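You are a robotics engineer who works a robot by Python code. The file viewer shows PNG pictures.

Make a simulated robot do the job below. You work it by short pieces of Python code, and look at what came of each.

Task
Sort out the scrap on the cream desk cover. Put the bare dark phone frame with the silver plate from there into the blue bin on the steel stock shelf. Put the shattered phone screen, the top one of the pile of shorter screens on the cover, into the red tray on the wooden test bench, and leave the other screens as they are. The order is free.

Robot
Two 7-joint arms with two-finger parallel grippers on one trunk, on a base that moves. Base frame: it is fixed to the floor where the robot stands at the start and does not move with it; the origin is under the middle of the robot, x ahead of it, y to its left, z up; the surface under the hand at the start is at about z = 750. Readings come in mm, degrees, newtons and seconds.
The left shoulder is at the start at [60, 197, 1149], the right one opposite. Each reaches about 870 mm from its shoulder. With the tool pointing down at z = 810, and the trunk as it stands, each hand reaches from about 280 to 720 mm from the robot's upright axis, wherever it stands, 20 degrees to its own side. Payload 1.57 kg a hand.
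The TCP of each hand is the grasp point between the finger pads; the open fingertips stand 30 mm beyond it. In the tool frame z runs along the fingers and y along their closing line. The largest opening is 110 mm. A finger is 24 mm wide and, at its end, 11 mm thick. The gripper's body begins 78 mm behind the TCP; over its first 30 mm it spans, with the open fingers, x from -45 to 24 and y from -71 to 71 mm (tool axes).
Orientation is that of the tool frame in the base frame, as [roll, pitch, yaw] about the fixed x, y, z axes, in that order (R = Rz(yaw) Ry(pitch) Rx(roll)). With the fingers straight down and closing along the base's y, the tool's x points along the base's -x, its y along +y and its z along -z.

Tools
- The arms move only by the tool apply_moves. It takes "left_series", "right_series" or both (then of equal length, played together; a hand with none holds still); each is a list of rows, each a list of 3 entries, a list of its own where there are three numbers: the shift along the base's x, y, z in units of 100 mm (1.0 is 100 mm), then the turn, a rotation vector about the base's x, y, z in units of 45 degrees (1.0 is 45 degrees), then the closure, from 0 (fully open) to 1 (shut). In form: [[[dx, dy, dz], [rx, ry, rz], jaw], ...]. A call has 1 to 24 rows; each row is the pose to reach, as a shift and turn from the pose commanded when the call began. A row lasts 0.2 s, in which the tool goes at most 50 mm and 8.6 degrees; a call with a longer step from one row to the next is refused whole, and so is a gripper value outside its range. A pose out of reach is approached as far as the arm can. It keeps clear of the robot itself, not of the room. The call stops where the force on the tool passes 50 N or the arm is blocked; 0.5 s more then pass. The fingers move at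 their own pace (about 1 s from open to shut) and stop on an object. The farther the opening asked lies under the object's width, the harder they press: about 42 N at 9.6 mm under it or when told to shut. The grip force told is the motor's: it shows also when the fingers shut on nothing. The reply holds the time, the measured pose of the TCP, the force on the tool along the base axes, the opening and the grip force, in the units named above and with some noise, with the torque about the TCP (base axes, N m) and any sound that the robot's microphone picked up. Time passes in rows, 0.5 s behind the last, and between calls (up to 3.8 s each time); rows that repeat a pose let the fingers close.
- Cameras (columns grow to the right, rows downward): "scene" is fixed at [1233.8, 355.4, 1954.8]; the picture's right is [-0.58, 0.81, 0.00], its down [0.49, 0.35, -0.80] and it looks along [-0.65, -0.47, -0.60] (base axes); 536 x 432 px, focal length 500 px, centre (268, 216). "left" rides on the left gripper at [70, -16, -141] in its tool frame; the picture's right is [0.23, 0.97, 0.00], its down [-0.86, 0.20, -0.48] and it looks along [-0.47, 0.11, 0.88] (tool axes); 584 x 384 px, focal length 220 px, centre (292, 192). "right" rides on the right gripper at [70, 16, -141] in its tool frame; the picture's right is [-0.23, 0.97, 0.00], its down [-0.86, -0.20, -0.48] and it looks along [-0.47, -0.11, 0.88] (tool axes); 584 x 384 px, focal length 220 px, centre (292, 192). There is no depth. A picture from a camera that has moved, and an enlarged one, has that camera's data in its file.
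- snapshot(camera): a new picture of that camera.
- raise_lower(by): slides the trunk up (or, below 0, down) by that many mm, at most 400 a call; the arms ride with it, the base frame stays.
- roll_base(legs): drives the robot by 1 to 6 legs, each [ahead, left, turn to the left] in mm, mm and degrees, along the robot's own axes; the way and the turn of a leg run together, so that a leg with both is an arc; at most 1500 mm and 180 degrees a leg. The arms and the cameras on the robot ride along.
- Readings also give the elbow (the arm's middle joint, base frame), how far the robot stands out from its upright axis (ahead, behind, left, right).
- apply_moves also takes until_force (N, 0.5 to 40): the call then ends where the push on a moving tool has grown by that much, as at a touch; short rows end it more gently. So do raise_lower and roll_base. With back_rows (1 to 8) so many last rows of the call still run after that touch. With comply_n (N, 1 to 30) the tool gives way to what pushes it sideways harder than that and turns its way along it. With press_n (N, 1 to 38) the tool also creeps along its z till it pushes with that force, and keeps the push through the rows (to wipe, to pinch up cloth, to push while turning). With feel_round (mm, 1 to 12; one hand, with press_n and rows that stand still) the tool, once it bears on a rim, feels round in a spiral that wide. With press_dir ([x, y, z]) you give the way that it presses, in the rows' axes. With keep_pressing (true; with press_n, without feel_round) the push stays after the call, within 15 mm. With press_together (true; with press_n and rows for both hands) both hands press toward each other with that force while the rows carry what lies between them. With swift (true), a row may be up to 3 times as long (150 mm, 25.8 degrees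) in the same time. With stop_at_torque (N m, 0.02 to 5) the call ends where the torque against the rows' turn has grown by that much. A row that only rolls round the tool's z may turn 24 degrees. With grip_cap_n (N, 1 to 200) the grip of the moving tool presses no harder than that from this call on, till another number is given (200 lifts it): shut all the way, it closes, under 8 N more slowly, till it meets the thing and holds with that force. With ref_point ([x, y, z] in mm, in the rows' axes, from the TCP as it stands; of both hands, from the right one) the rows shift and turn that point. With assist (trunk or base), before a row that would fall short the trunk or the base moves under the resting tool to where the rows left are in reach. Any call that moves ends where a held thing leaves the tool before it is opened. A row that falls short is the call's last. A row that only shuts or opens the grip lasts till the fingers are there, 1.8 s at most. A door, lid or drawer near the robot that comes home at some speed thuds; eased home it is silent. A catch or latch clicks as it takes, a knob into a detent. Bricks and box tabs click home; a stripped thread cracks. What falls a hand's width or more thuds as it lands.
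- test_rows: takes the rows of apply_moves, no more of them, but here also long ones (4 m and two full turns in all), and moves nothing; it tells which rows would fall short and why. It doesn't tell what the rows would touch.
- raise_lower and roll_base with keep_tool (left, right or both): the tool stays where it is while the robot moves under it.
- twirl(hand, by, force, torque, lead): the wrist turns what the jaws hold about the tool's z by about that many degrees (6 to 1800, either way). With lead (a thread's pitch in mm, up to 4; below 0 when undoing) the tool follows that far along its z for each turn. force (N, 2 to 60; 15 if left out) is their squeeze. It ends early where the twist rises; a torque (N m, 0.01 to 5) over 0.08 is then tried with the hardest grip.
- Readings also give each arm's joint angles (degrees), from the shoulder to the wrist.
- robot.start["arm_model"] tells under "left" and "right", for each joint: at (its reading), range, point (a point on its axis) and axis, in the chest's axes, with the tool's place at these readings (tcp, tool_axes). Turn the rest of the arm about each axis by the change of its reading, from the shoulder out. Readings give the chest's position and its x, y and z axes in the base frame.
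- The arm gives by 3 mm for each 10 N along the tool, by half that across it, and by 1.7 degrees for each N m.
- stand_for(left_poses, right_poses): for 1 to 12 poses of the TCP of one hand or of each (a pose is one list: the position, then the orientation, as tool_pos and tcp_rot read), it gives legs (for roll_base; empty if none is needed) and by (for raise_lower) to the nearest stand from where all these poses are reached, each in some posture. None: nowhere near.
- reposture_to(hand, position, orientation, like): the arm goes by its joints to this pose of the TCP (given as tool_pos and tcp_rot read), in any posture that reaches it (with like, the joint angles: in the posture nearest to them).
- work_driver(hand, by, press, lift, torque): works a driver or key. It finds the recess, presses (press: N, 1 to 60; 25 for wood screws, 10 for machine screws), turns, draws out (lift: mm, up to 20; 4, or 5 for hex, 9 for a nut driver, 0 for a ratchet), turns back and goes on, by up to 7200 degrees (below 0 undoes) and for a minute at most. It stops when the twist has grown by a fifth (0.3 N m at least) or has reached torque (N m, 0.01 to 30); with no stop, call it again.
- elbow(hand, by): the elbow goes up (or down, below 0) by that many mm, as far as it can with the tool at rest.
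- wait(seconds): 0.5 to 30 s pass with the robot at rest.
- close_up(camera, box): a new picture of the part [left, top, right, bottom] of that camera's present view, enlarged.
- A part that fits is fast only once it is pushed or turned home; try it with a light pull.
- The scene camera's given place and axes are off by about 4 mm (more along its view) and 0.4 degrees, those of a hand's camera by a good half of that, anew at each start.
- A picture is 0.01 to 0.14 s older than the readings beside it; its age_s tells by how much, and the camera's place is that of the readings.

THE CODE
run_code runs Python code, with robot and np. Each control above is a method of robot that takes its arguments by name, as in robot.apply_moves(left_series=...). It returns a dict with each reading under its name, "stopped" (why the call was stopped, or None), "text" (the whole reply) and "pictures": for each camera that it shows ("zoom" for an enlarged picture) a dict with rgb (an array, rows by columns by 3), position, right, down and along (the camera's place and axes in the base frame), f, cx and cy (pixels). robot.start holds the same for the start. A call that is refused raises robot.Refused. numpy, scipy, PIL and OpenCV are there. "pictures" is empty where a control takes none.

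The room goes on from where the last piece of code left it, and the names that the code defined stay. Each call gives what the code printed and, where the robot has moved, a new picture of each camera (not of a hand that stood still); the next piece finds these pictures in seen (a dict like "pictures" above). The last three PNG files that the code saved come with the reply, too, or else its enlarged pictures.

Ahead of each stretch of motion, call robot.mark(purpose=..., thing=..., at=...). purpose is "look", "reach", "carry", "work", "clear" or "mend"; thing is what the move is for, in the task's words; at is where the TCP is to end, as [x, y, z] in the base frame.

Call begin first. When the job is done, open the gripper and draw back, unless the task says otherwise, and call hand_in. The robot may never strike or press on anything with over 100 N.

Request:
begin()

```text
The code runs in /workdir/runs/start0.
time_s: 0.0
left_tool_pos: [517.2, -40.8, 1092.3]
left_tcp_rot: [180.0, 0.0, -180.0]
left_ft_force: [0.4, 0.1, -0.2]
left_wrist_torque: [0.0, 0.04, -0.02]
left_finger_gap: 110.1
left_grip_force: 0.0
left_joint angles: [-26.3, 34.4, 2.0, 71.0, -1.2, 74.6, 28.3]
left_elbow: [243.9, 106.4, 1383.5]
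right_tool_pos: [320.4, -410.4, 1171.0]
right_tcp_rot: [179.8, 0.1, -180.0]
right_ft_force: [-0.1, 0.0, -0.6]
right_wrist_torque: [-0.02, -0.02, 0.03]
right_finger_gap: 109.8
right_grip_force: 0.1
right_joint angles: [31.1, -2.1, -8.1, 106.7, -0.3, 75.2, -39.1]
right_elbow: [79.2, -214.6, 1462.4]
trunk travel left (down, up): [-644.0, 346.0]
robot x, y, heading: [1.9, 2.1, 0.0]
stands out: [566.0, 324.0, 300.0, 481.0]
chest position: [1.5, -1.5, 1147.9]
chest axes: [[1.0, 0.0, -0.0018], [0.0, 1.0, 0.0014], [0.0018, -0.0014, 1.0]]
at 0 s; pictures: scene, right, left
```

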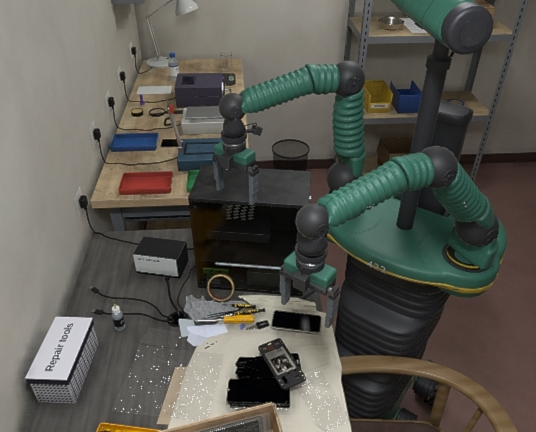

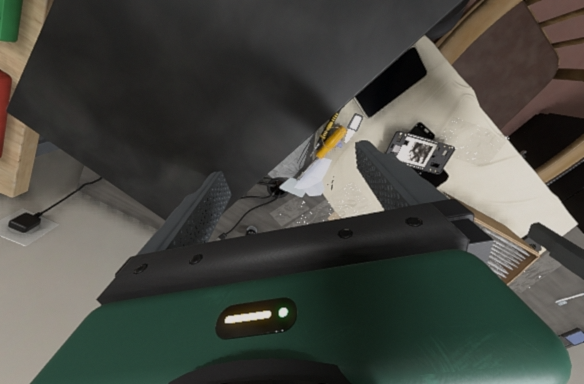

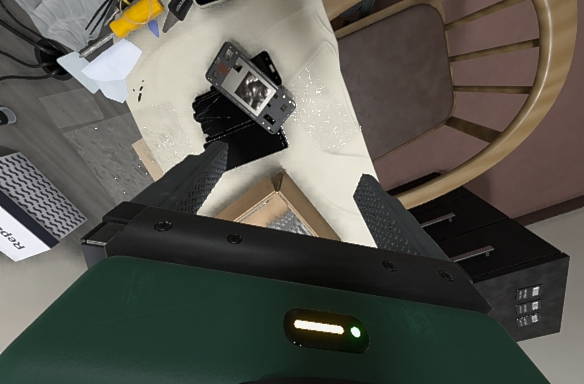

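```python
from PIL import Image
print(robot.start.keys())
for k,v in robot.start['pictures'].items():
    print(k,{a:b for a,b in v.items() if a!='rgb'})
print(robot.start['arm_model'])
def zoom(cam,box,name):
    r=robot.close_up(camera=cam,box=box)
    p=r['pictures']['zoom']
    Image.fromarray(p['rgb']).save(name)
    print(name,p['rgb'].shape,{a:b for a,b in p.items() if a!='rgb'})
    return p
z1=zoom('scene',[205,295,345,425],'z1.png')
z2=zoom('left',[170,20,330,180],'z2.png')
z3=zoom('right',[340,30,500,200],'z3.png')
```

```text
dict_keys(['stopped', 'text', 'time_s', 'left_tool_pos', 'left_tcp_rot', 'left_ft_force', 'left_wrist_torque', 'left_finger_gap', 'left_grip_force', 'left_joint angles', 'left_elbow', 'right_tool_pos', 'right_tcp_rot', 'right_ft_force', 'right_wrist_torque', 'right_finger_gap', 'right_grip_force', 'right_joint angles', 'right_elbow', 'trunk travel left (down, up)', 'robot x, y, heading', 'stands out', 'chest position', 'chest axes', 'pictures', 'arm_model'])
scene {'position': array([1233.8,  355.4, 1954.8]), 'right': array([-0.5822,  0.813 ,  0.    ]), 'down': array([ 0.4874,  0.3491, -0.8003]), 'along': array([-0.6507, -0.466 , -0.5995]), 'f': 500.0, 'cx': 268.0, 'cy': 216.0, 'age_s': 0.108}
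right {'position': array([ 249.2, -394.4, 1312.4]), 'right': array([2.265e-01, 9.740e-01, 7.000e-04]), 'down': array([ 0.8556, -0.1993,  0.4777]), 'along': array([ 0.4654, -0.1076, -0.8785]), 'f': 220.3, 'cx': 292.0, 'cy': 192.0, 'age_s': 0.118}
left {'position': array([ 446. ,  -58.8, 1233.4]), 'right': array([-2.268e-01,  9.740e-01,  7.000e-04]), 'down': array([0.8561, 0.199 , 0.477 ]), 'along': array([ 0.4644,  0.1088, -0.879 ]), 'f': 220.3, 'cx': 292.0, 'cy': 192.0, 'age_s': 0.121}
{'left': {'at': [-26.31, 34.43, 1.98, 70.96, -1.16, 74.56, 28.25], 'range': [[-129.0, 129.0], [-18.0, 155.0], [-147.0, 147.0], [2.0, 147.0], [-164.0, 164.0], [-115.0, 115.0], [-172.0, 172.0]], 'point': [[58.1, 198.7, -99.2], [57.9, 198.8, 0.8], [105.0, 175.6, 77.8], [240.6, 107.2, 237.4], [333.3, 58.3, 245.6], [512.1, -37.9, 190.3], [512.3, -38.0, 120.3]], 'axis': [[-0.0018, 0.0014, 1.0], [0.4432, 0.8964, -0.0005], [-0.5054, 0.2494, -0.826], [0.4686, 0.8832, -0.02], [-0.8498, 0.4568, 0.263], [0.4734, 0.8809, -0.0004], [-0.0028, 0.002, 1.0]], 'slides': [False, False, False, False, False, False, False], 'tcp': [512.8, -38.3, -52.7], 'tool_axes': [[-1.0, 0.0, -0.0028], [0.0, 1.0, -0.002], [0.0028, -0.002, -1.0]]}, 'right': {'at': [31.1, -2.05, -8.1, 106.73, -0.26, 75.25, -39.13], 'range': [[-129.0, 129.0], [-18.0, 155.0], [-147.0, 147.0], [2.0, 147.0], [-164.0, 164.0], [-115.0, 115.0], [-172.0, 172.0]], 'point': [[58.1, -195.7, -98.6], [57.9, -195.6, 1.3], [54.9, -193.7, 94.5], [75.3, -211.8, 313.1], [156.5, -278.0, 322.5], [314.4, -406.5, 269.6], [314.7, -406.6, 199.6]], 'axis': [[0.0018, -0.0014, -1.0], [0.5165, 0.8563, -0.0003], [-0.0324, 0.0199, 0.9993], [0.632, 0.775, 0.0051], [0.7509, -0.6107, -0.2515], [0.6311, 0.7757, 0.0007], [0.003, -0.0015, -1.0]], 'slides': [False, False, False, False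, False, False, False], 'tcp': [315.2, -406.9, 26.6], 'tool_axes': [[-1.0, 0.0, -0.003], [0.0001, 1.0, -0.0015], [0.003, -0.0015, -1.0]]}}
z1.png (432, 536, 3) {'position': array([1233.8,  355.4, 1954.8]), 'right': array([-0.5822,  0.813 ,  0.    ]), 'down': array([ 0.4874,  0.3491, -0.8003]), 'along': array([-0.6507, -0.466 , -0.5995]), 'f': 1661.5, 'cx': 244.7, 'cy': -262.5, 'age_s': 0.108}
z2.png (384, 584, 3) {'position': array([ 446. ,  -58.8, 1233.4]), 'right': array([-2.268e-01,  9.740e-01,  7.000e-04]), 'down': array([0.8561, 0.199 , 0.477 ]), 'along': array([ 0.4644,  0.1088, -0.879 ]), 'f': 528.7, 'cx': 392.8, 'cy': 412.8, 'age_s': 0.121}
z3.png (384, 584, 3) {'position': array([ 249.2, -394.4, 1312.4]), 'right': array([2.265e-01, 9.740e-01, 7.000e-04]), 'down': array([ 0.8556, -0.1993,  0.4777]), 'along': array([ 0.4654, -0.1076, -0.8785]), 'f': 497.6, 'cx': 2.9, 'cy': 365.9, 'age_s': 0.118}
at 0 s; pictures: z1.png, z2.png, z3.png
```

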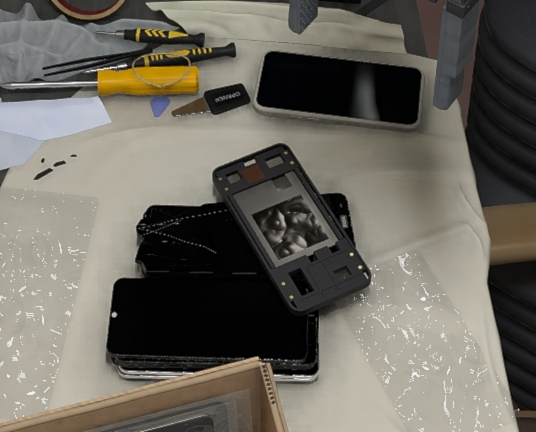

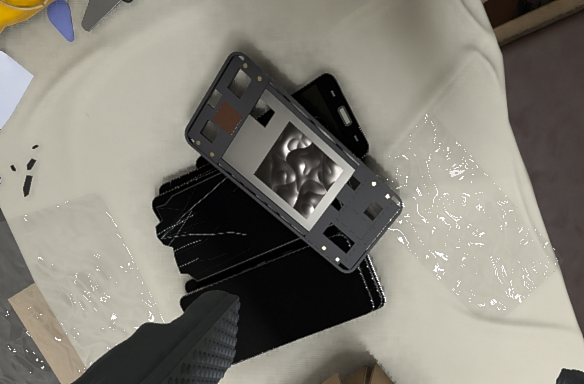

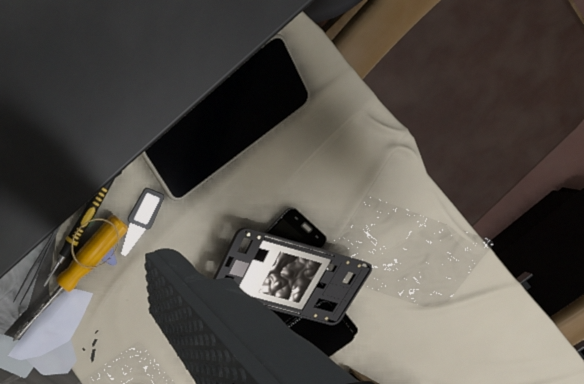

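```python
def zoom(cam,box,name,up=2,gamma=1.0):
    r=robot.close_up(camera=cam,box=box)
    p=dict(r['pictures']['zoom'])
    a=(255*(p['rgb']/255.0)**gamma).astype(np.uint8)
    im=Image.fromarray(a)
    im=im.resize((im.width*up,im.height*up),Image.LANCZOS)
    im.save(name)
    p['f']*=up;p['cx']*=up;p['cy']*=up
    p['rgb']=np.array(im)
    return p
s1=zoom('scene',[222,335,312,415],'z1.png',2,0.55)
l1=zoom('left',[185,35,305,125],'z2.png',2,0.55)
l2=zoom('left',[185,85,305,175],'z3.png',2,0.55)
```

```text
at 0 s; pictures: z1.png, z2.png, z3.png
```

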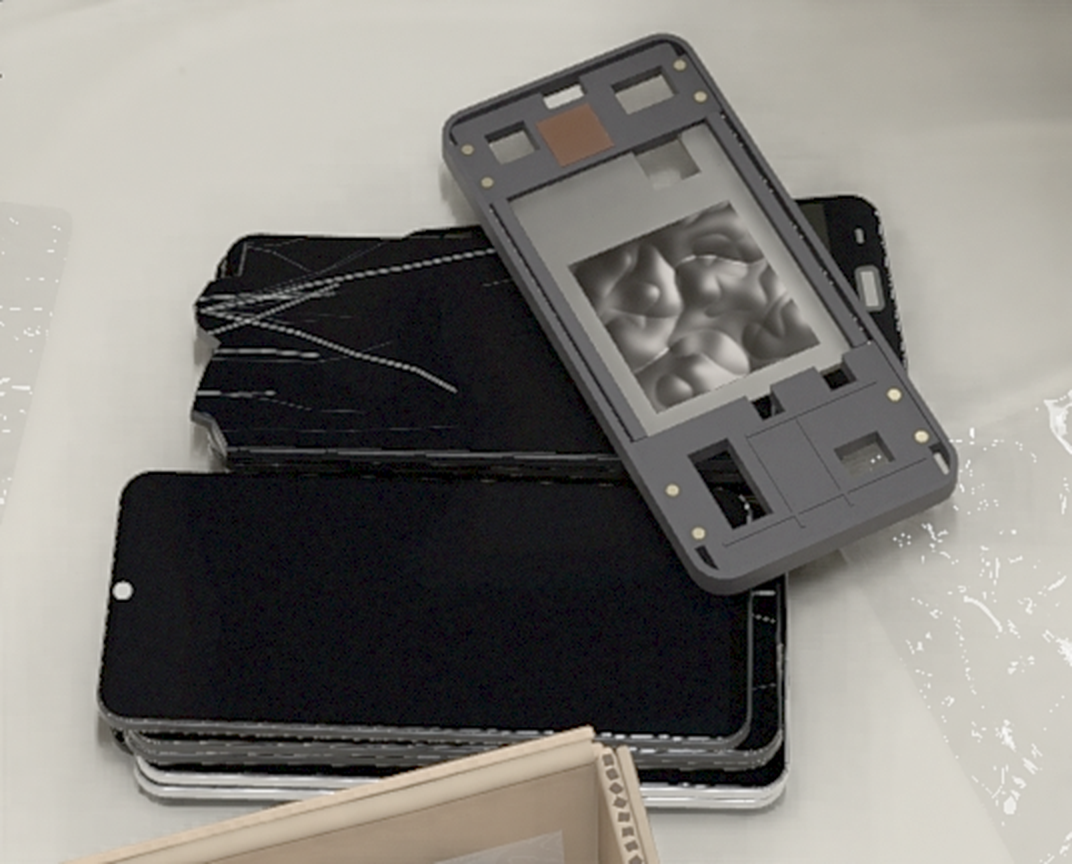

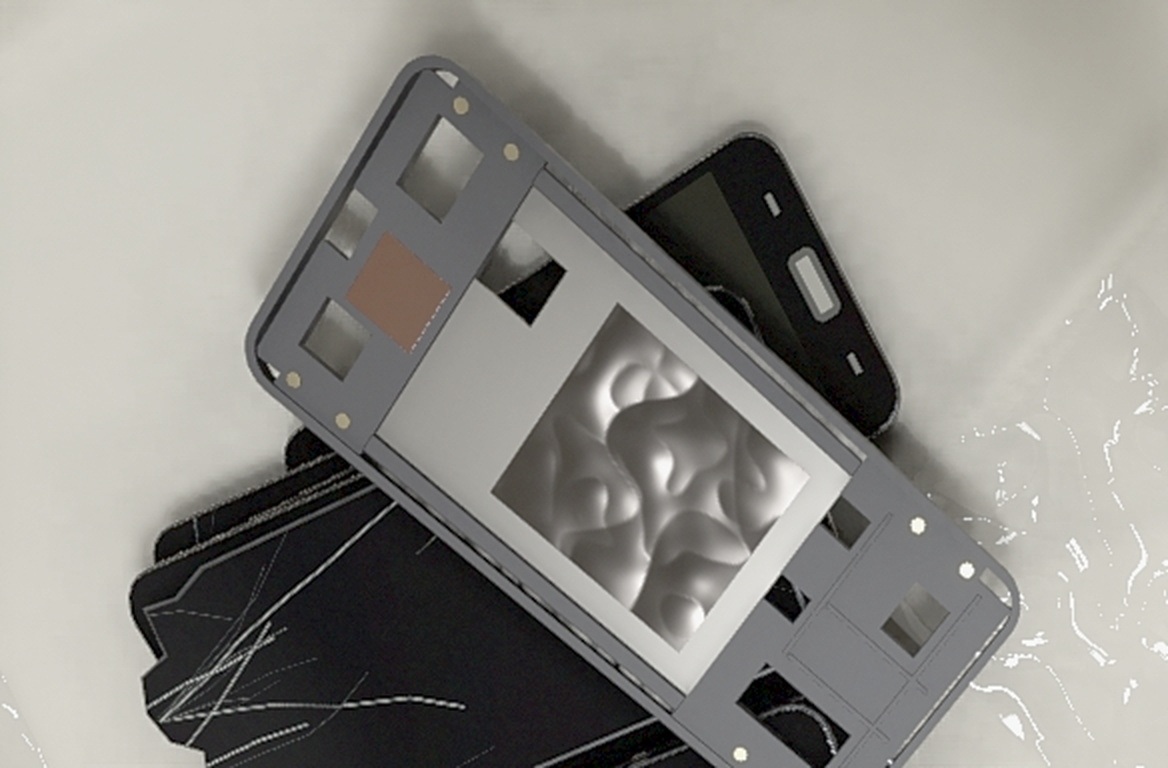

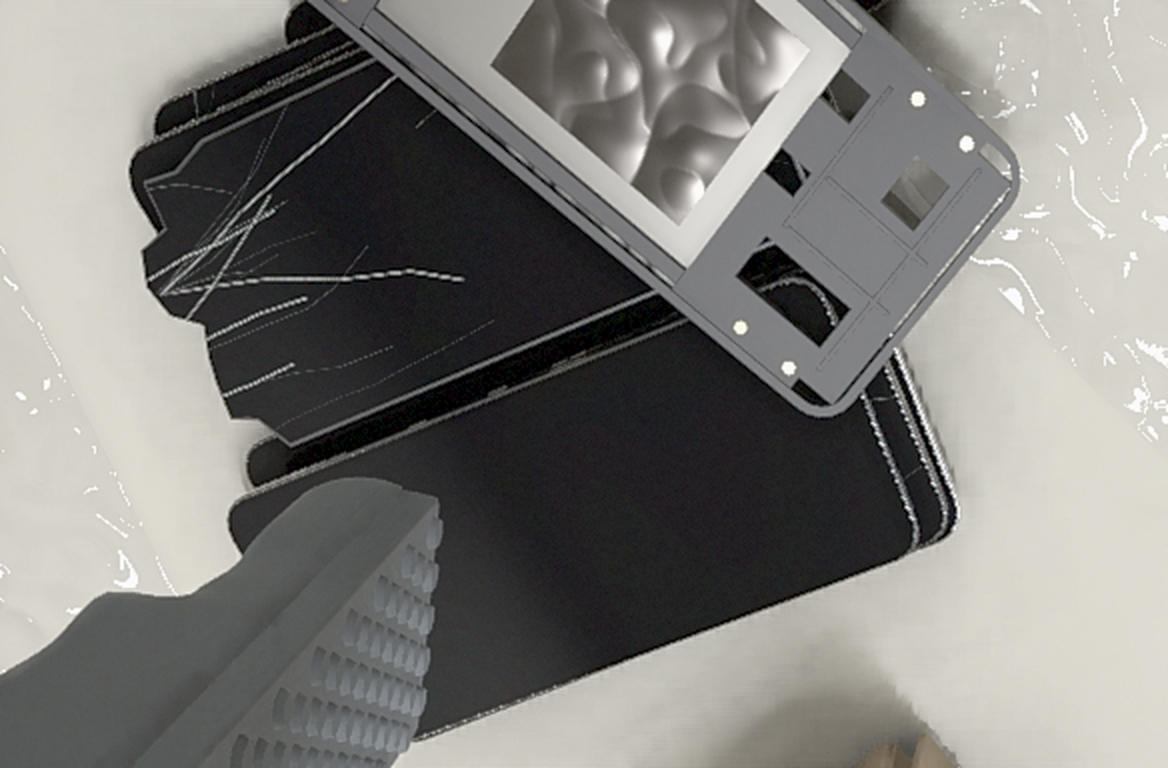

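```python
s2=zoom('scene',[330,0,536,200],'z1.png',2,0.8)
s3=zoom('scene',[80,90,260,240],'z2.png',2,0.8)
s4=zoom('scene',[0,0,536,432],'z3.png',2,0.7)
```

```text
at 0 s; pictures: z1.png, z2.png, z3.png
```

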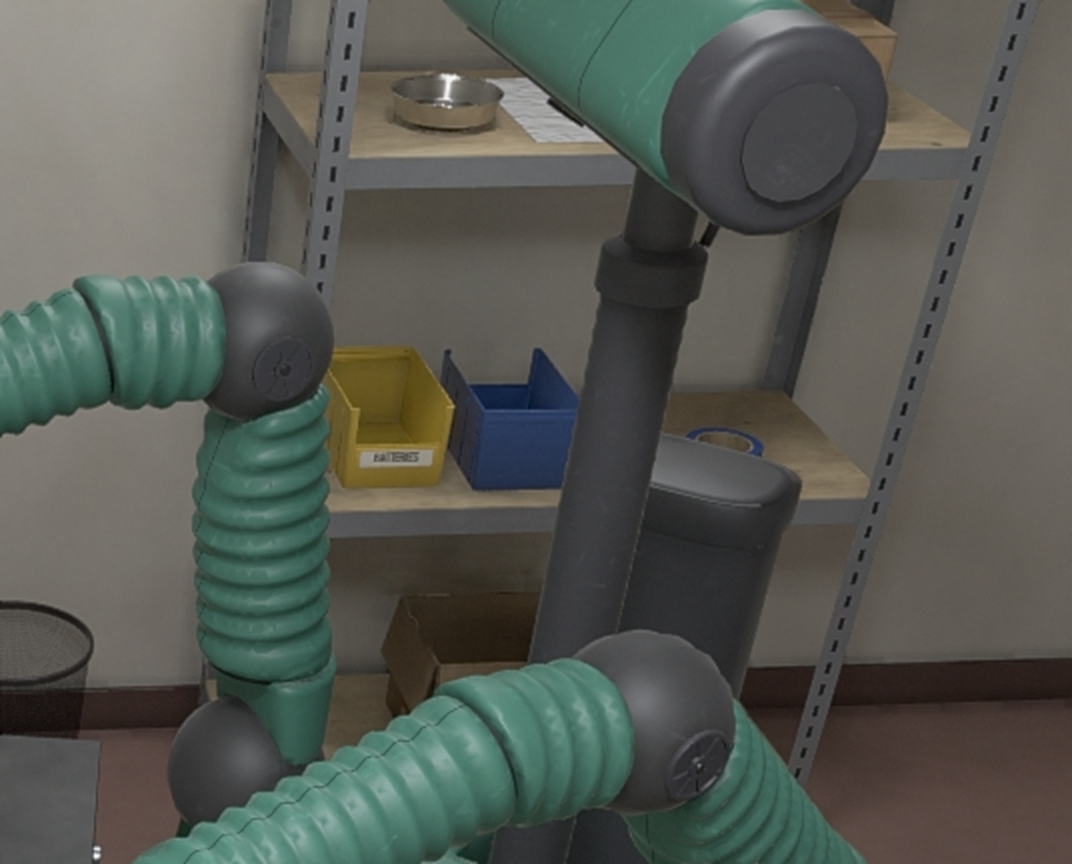

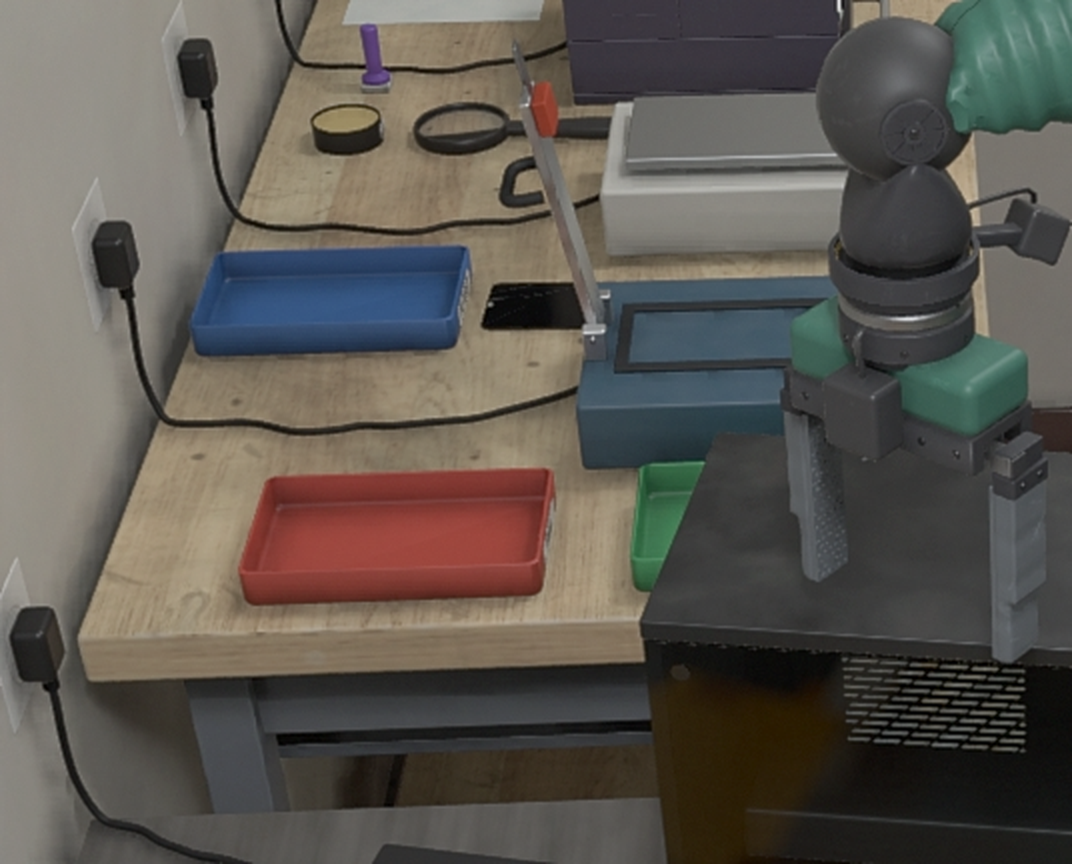

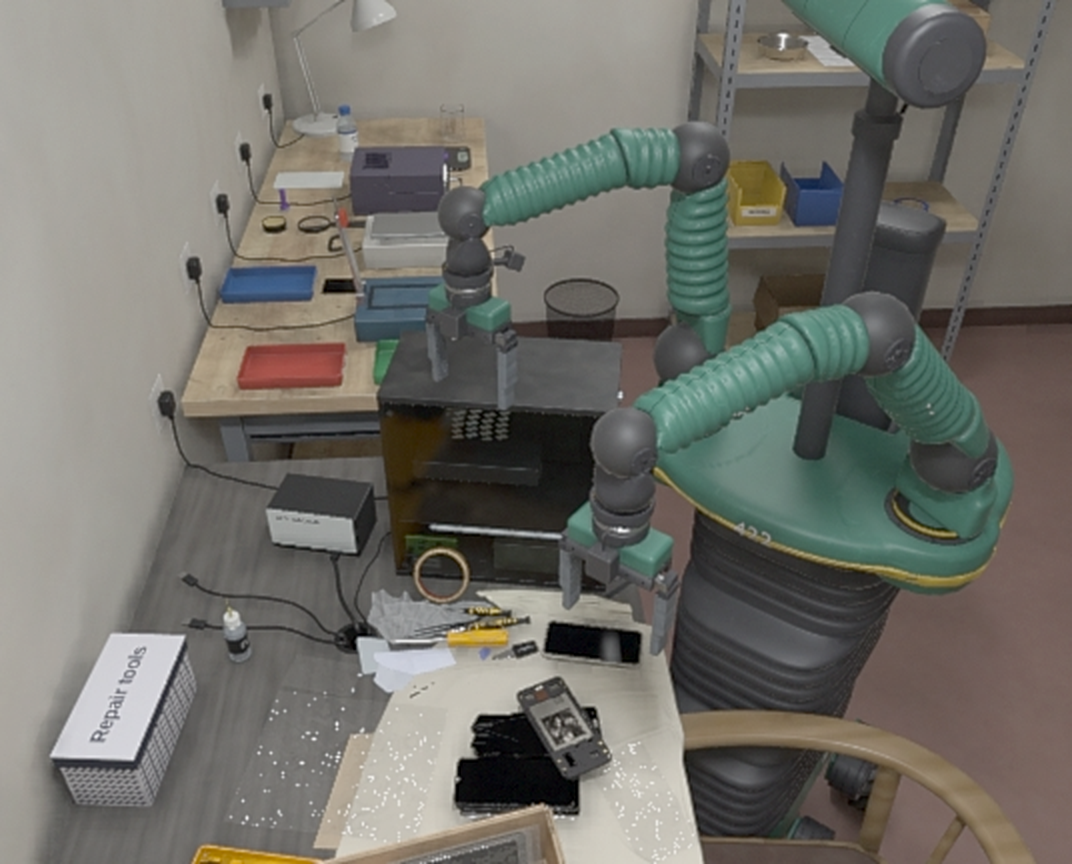

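```python
np.set_printoptions(precision=1,suppress=True)
def ray(p,uv):
    d=np.array(p['along'])+np.array(p['right'])*(uv[0]-p['cx'])/p['f']+np.array(p['down'])*(uv[1]-p['cy'])/p['f']
    return np.array(p['position'],float),d/np.linalg.norm(d)
def onz(p,uv,z):
    o,d=ray(p,uv); return o+d*(z-o[2])/d[2]
def tri(*obs):
    A=np.zeros((3,3));b=np.zeros(3);rs=[ray(p,uv) for p,uv in obs]
    for o,d in rs:
        M=np.eye(3)-np.outer(d,d);A+=M;b+=M@o
    x=np.linalg.solve(A,b)
    return x,np.array([np.linalg.norm(np.cross(x-o,d)) for o,d in rs])
def proj(p,X):
    v=np.array(X,float)-p['position']
    z=v@p['along']
    return np.array([p['cx']+p['f']*(v@p['right'])/z,p['cy']+p['f']*(v@p['down'])/z])
S=dict(A=(680,65),B=(700,97),C=(467,149),D=(487,182),E=(894,394),F=(921,436),G=(672,490),H=(698,533),home=(869,288),crk=(456,390),k=(859,235))
L=dict(A=(l1,(460,105)),B=(l1,(511,152)),C=(l1,(293,380)),D=(l1,(342,420)),E=(l1,(918,525)),F=(l1,(966,570)),G=(l1,(741,754)),H=(l2,(789,368)),home=(l1,(814,284)),crk=(l2,(464,280)),k=(l1,(771,204)))
for k in S: print(k,*tri((s1,S[k]),L[k]))
r1=zoom('right',[375,115,465,195],'z1.png',2,0.55)
s5=zoom('scene',[228,350,278,395],'z2.png',2,0.45)
l3=zoom('left',[185,80,245,150],'z3.png',2,0.45)
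```

```text
A [ 433.  -172.4  776.1] [0.9 0.9]
B [ 438.8 -161.5  776.3] [1.1 1.1]
C [ 491.1 -202.   778.3] [0.8 0.8]
D [ 496.6 -191.3  778.1] [0.8 0.8]
E [489.3 -65.7 778.9] [2. 2.]
F [496.  -53.2 779.1] [2. 2.]
G [546.9 -95.6 779.8] [1.8 1.8]
H [553.6 -83.  780.3] [1.9 1.9]
home [448.5 -98.9 752.6] [1.8 1.8]
crk [ 551.8 -160.6  774.3] [1.1 1.1]
k [ 435.5 -110.7  752.2] [1.6 1.6]
at 0 s; pictures: z1.png, z2.png, z3.png
```

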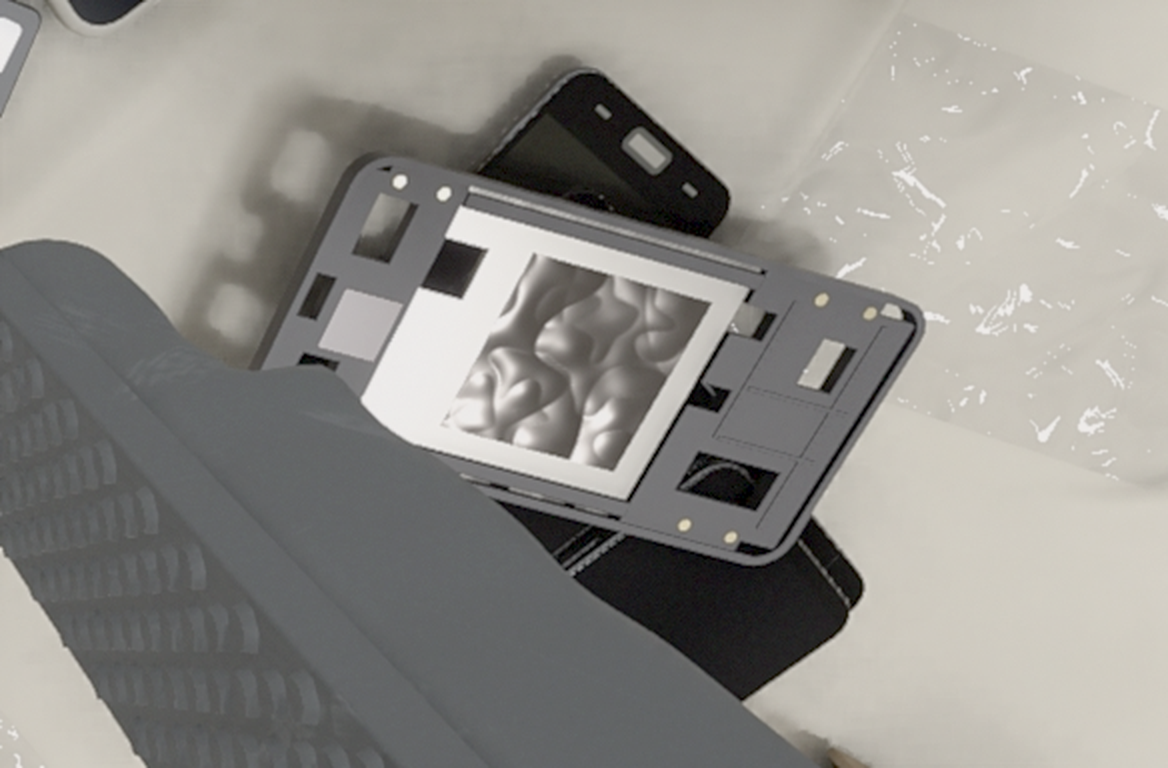

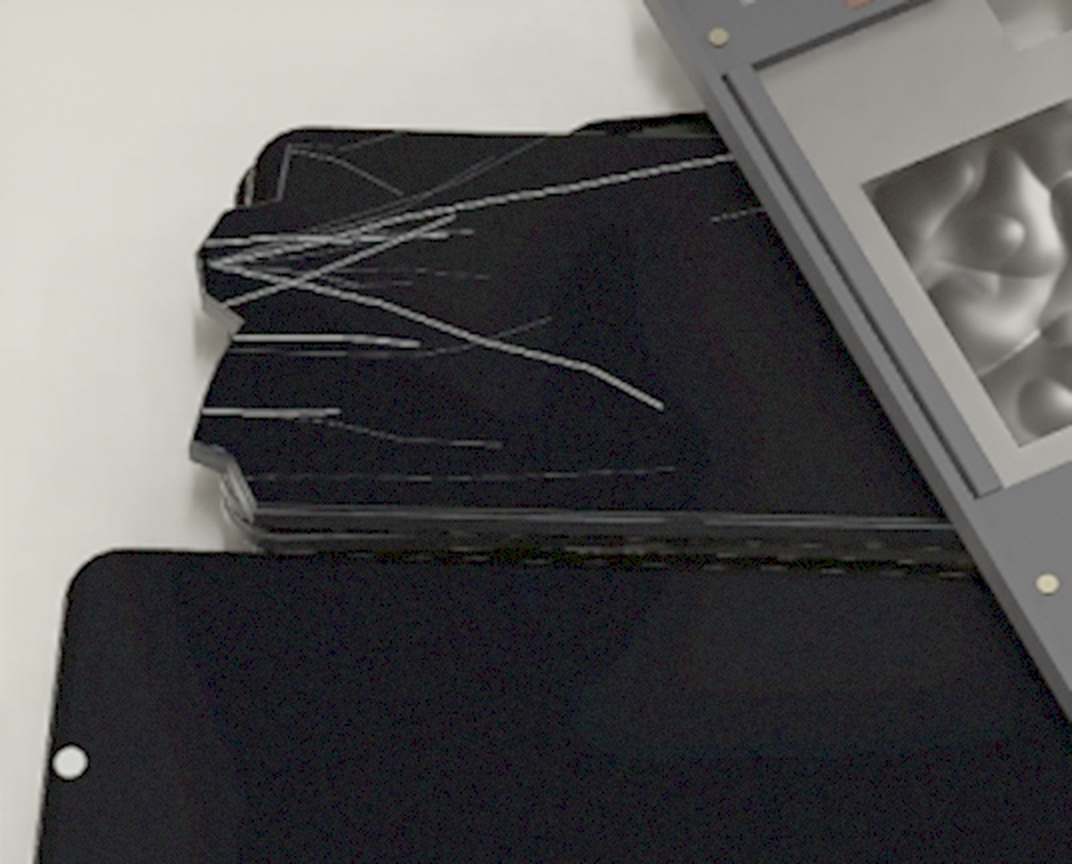

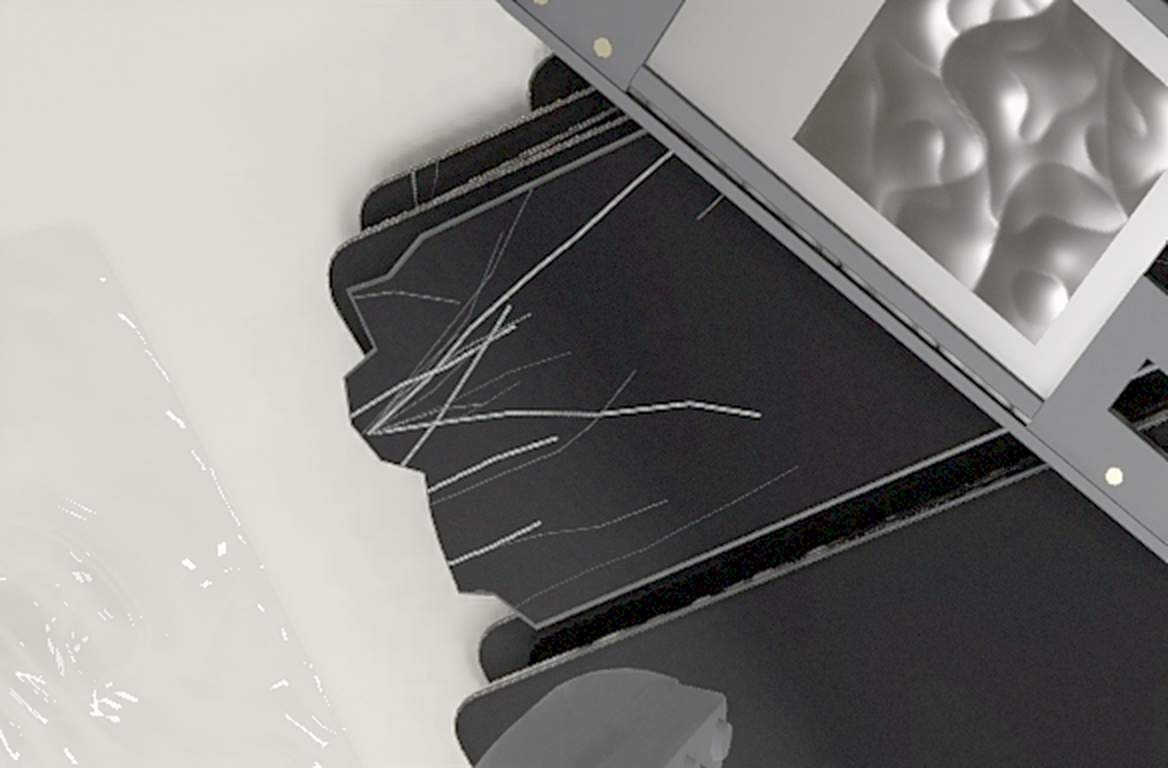

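```python
import cv2
Rr=dict(A=(400,182),B=(443,193),E=(821,300),F=(870,314),G=(684,525),H=(730,537),home=(646,150),k=(602,111))
for k in Rr: print(k,'LR',*tri((r1,Rr[k]),L[k]),'SR',*tri((r1,Rr[k]),(s1,S[k])),'all',*tri((r1,Rr[k]),L[k],(s1,S[k])))
def ortho(p,z,x0,x1,y0,y1,s,name=None,grid=20):
    # picture: up = +x, left = +y
    W=int((y1-y0)*s);H=int((x1-x0)*s)
    yy=y1-(np.arange(W)+.5)/s; xx=x1-(np.arange(H)+.5)/s
    Y,X=np.meshgrid(yy,xx)
    V=np.stack([X,Y,np.full_like(X,z)],-1)-p['position']
    d=V@p['along']
    u=p['cx']+p['f']*(V@p['right'])/d-.5; v=p['cy']+p['f']*(V@p['down'])/d-.5
    u[d<=0]=-1
    im=cv2.remap(p['rgb'],u.astype(np.float32),v.astype(np.float32),cv2.INTER_CUBIC)
    ov=im.copy()
    for x in np.arange(np.ceil(x0/grid)*grid,x1,grid):
        r=int((x1-x)*s);cv2.line(ov,(0,r),(W,r),(0,200,255),1)
    for y in np.arange(np.ceil(y0/grid)*grid,y1,grid):
        c=int((y1-y)*s);cv2.line(ov,(c,0),(c,H),(0,200,255),1)
    im=cv2.addWeighted(im,.75,ov,.25,0)
    for x in np.arange(np.ceil(x0/grid)*grid,x1,grid):
        r=int((x1-x)*s);cv2.putText(im,str(int(x)),(0,r),0,.4,(255,0,0),1)
    for y in np.arange(np.ceil(y0/grid)*grid,y1,grid):
        c=int((y1-y)*s);cv2.putText(im,str(int(y)),(c,12),0,.4,(255,0,0),1)
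    if name: Image.fromarray(im).save(name)
    return im
l4=zoom('left',[170,30,330,175],'t.png',2,0.5)
ortho(l4,776,400,660,-250,-10,4,'z1.png')
ortho(s1,776,400,660,-250,-10,4,'z2.png')
ortho(s4,0,-3000,1200,-3000,1000,0.25,'z3.png',200);
```

```text
A LR [ 433.6 -169.9  784.3] [0.8 0.8] SR [ 436.  -170.   781.5] [1.2 1.2] all [ 434.7 -170.2  781.4] [1.2 1.9 1.9]
B LR [ 439.2 -159.2  783.6] [0.7 0.7] SR [ 441.4 -159.5  781.3] [1.3 1.3] all [ 440.3 -159.6  781. ] [1.2 1.8 2. ]
E LR [488.9 -64.4 783.5] [1.1 1.1] SR [491.2 -65.3 782.4] [1.4 1.4] all [490.1 -64.9 781.9] [1.  2.2 2.4]
F LR [495.5 -52.  783.9] [1. 1.] SR [497.9 -52.9 782.6] [1.5 1.5] all [496.7 -52.5 782. ] [1.  2.2 2.5]
G LR [546.3 -94.1 782.6] [0.8 0.8] SR [548.  -95.4 782.5] [1.3 1.3] all [547.2 -94.9 781.8] [0.8 1.8 2.1]
H LR [553.1 -81.5 782.3] [0.8 0.8] SR [554.5 -83.  782.5] [1.3 1.3] all [553.8 -82.4 781.9] [0.7 1.8 2.2]
home LR [448.4 -97.1 758.9] [0.8 0.8] SR [450.8 -97.8 757. ] [1.6 1.6] all [449.6 -97.5 756.6] [1.2 2.  2.5]
k LR [ 435.6 -108.8  759.2] [0.7 0.7] SR [ 437.9 -109.3  756.9] [1.6 1.6] all [ 436.8 -109.2  756.6] [1.2 1.9 2.4]
at 0 s; pictures: z1.png, z2.png, z3.png
```

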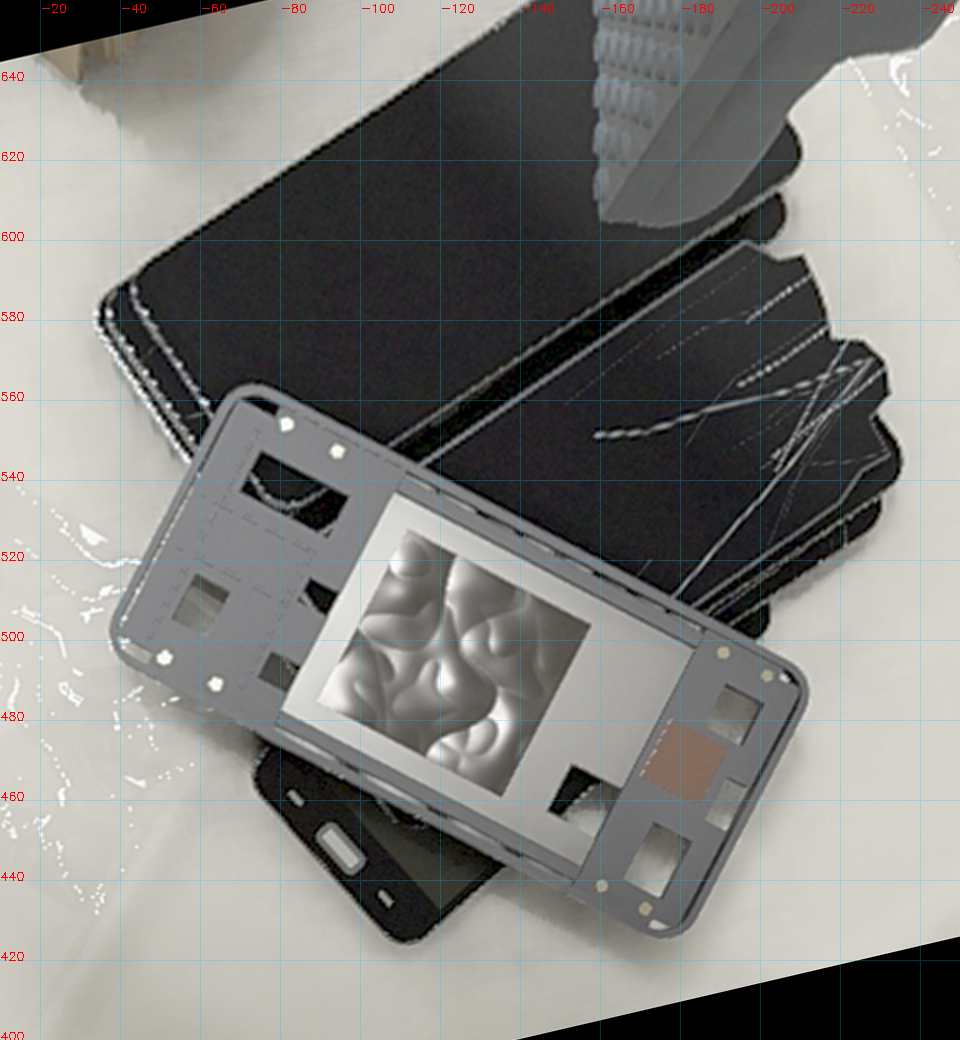

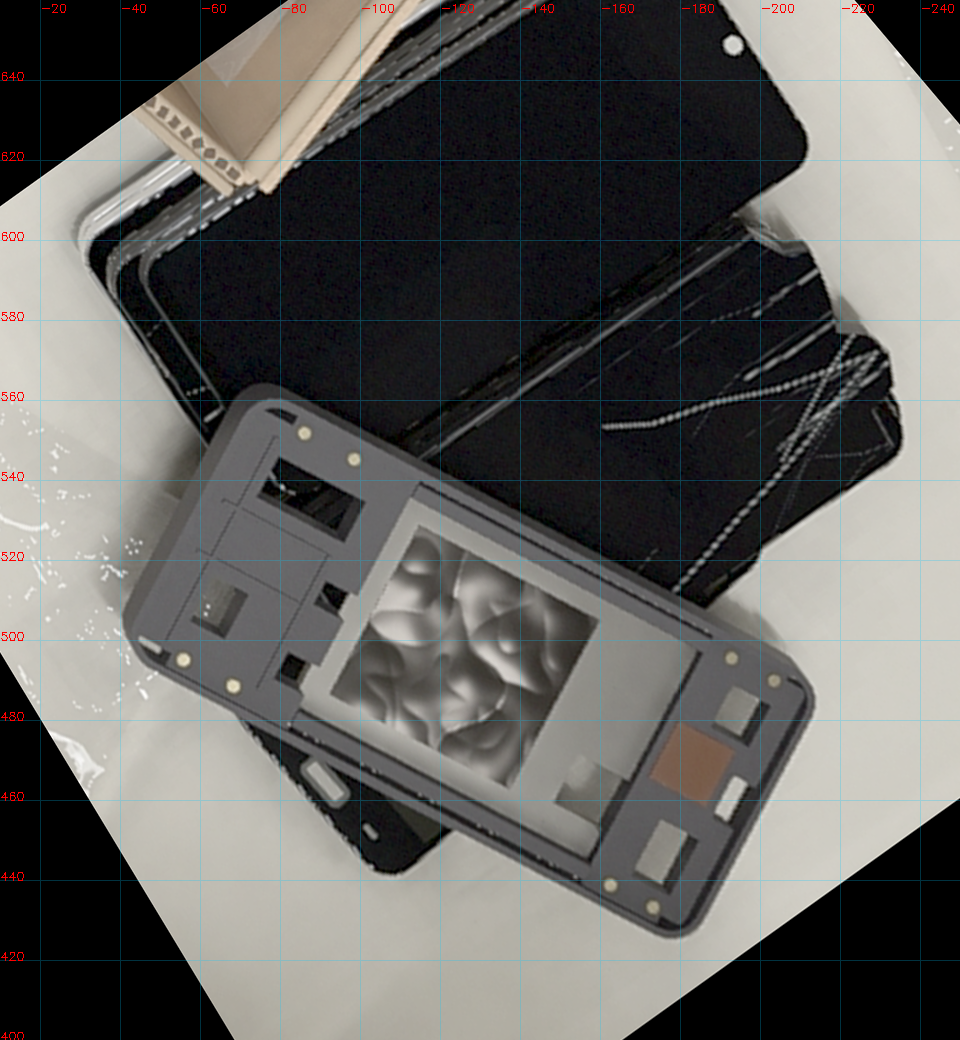

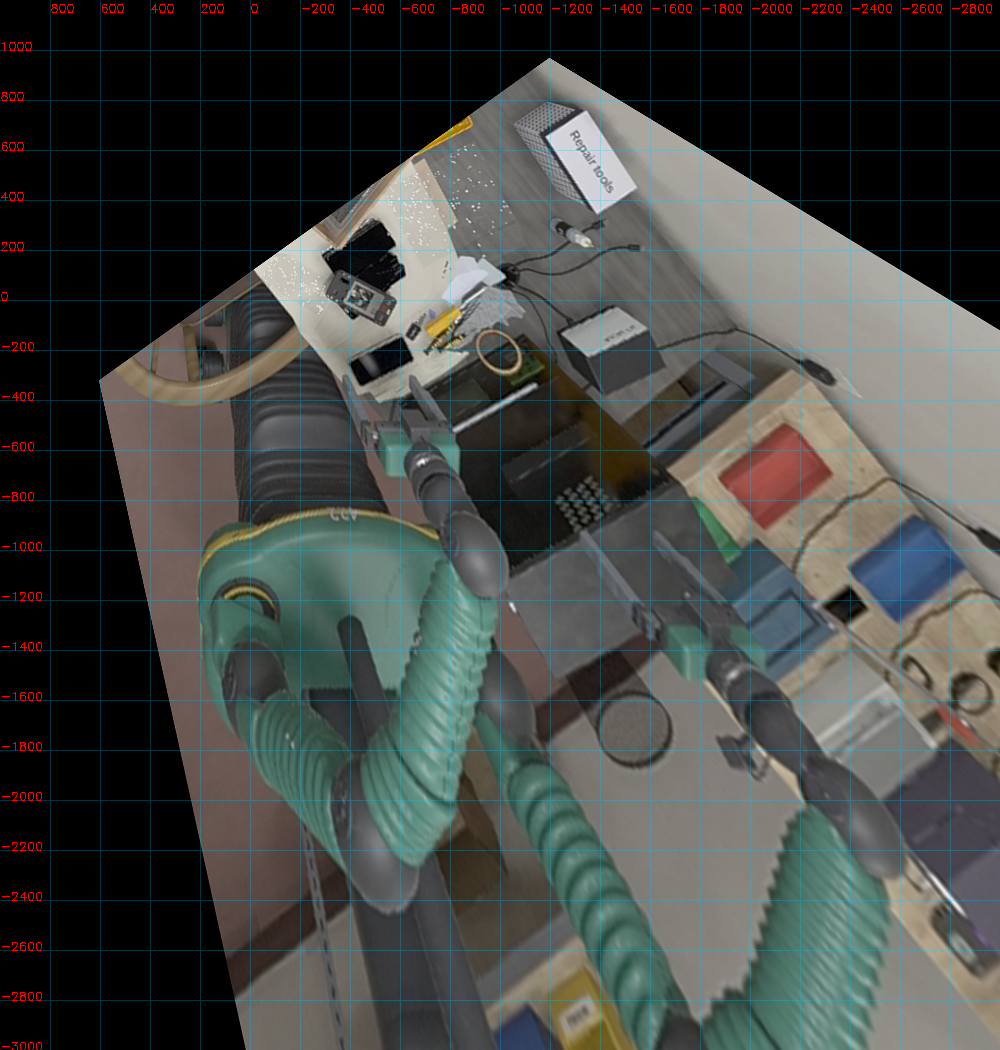

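```python
r2=zoom('right',[0,0,200,220],'z1.png',2,0.7)
r3=zoom('right',[0,0,584,384],'z2.png',2,0.6)
l5=zoom('left',[0,0,584,384],'z3.png',2,0.6)
for n,uv in dict(wallfloor1=(640,337),wallfloor2=(1060,322),wallfloor0=(520,338)).items(): print(n,onz(s4,uv,0))
for n,uv in dict(wf1=(100,728),wf2=(850,705),wf3=(1070,698)).items(): print(n,onz(s2,uv,0))
for n,uv in dict(deskcorner=(187,462),deskend=(380,458),deskwall=(60,830),cabbl=(397,575),coveredge=(700,860),coveredge2=(668,665)).items(): print(n,onz(s4,uv,750))
```

```text
wallfloor1 [-1595.1 -1192.9     0. ]
wallfloor2 [-2624.     55.8     0. ]
wallfloor0 [-1328.5 -1553.      0. ]
wf1 [-1556.  -1247.5     0. ]
wf2 [-2389.3  -216.5     0. ]
wf3 [-2639.9    92.2     0. ]
deskcorner [  397.3 -1073.1   750. ]
deskend [ 171.  -778.4  750. ]
deskwall [ 998.1 -581.7  750. ]
cabbl [ 389.9 -537.4  750. ]
coveredge [546.3 121.  750. ]
coveredge2 [292.6 -69.7 750. ]
at 0 s; pictures: z1.png, z2.png, z3.png
```

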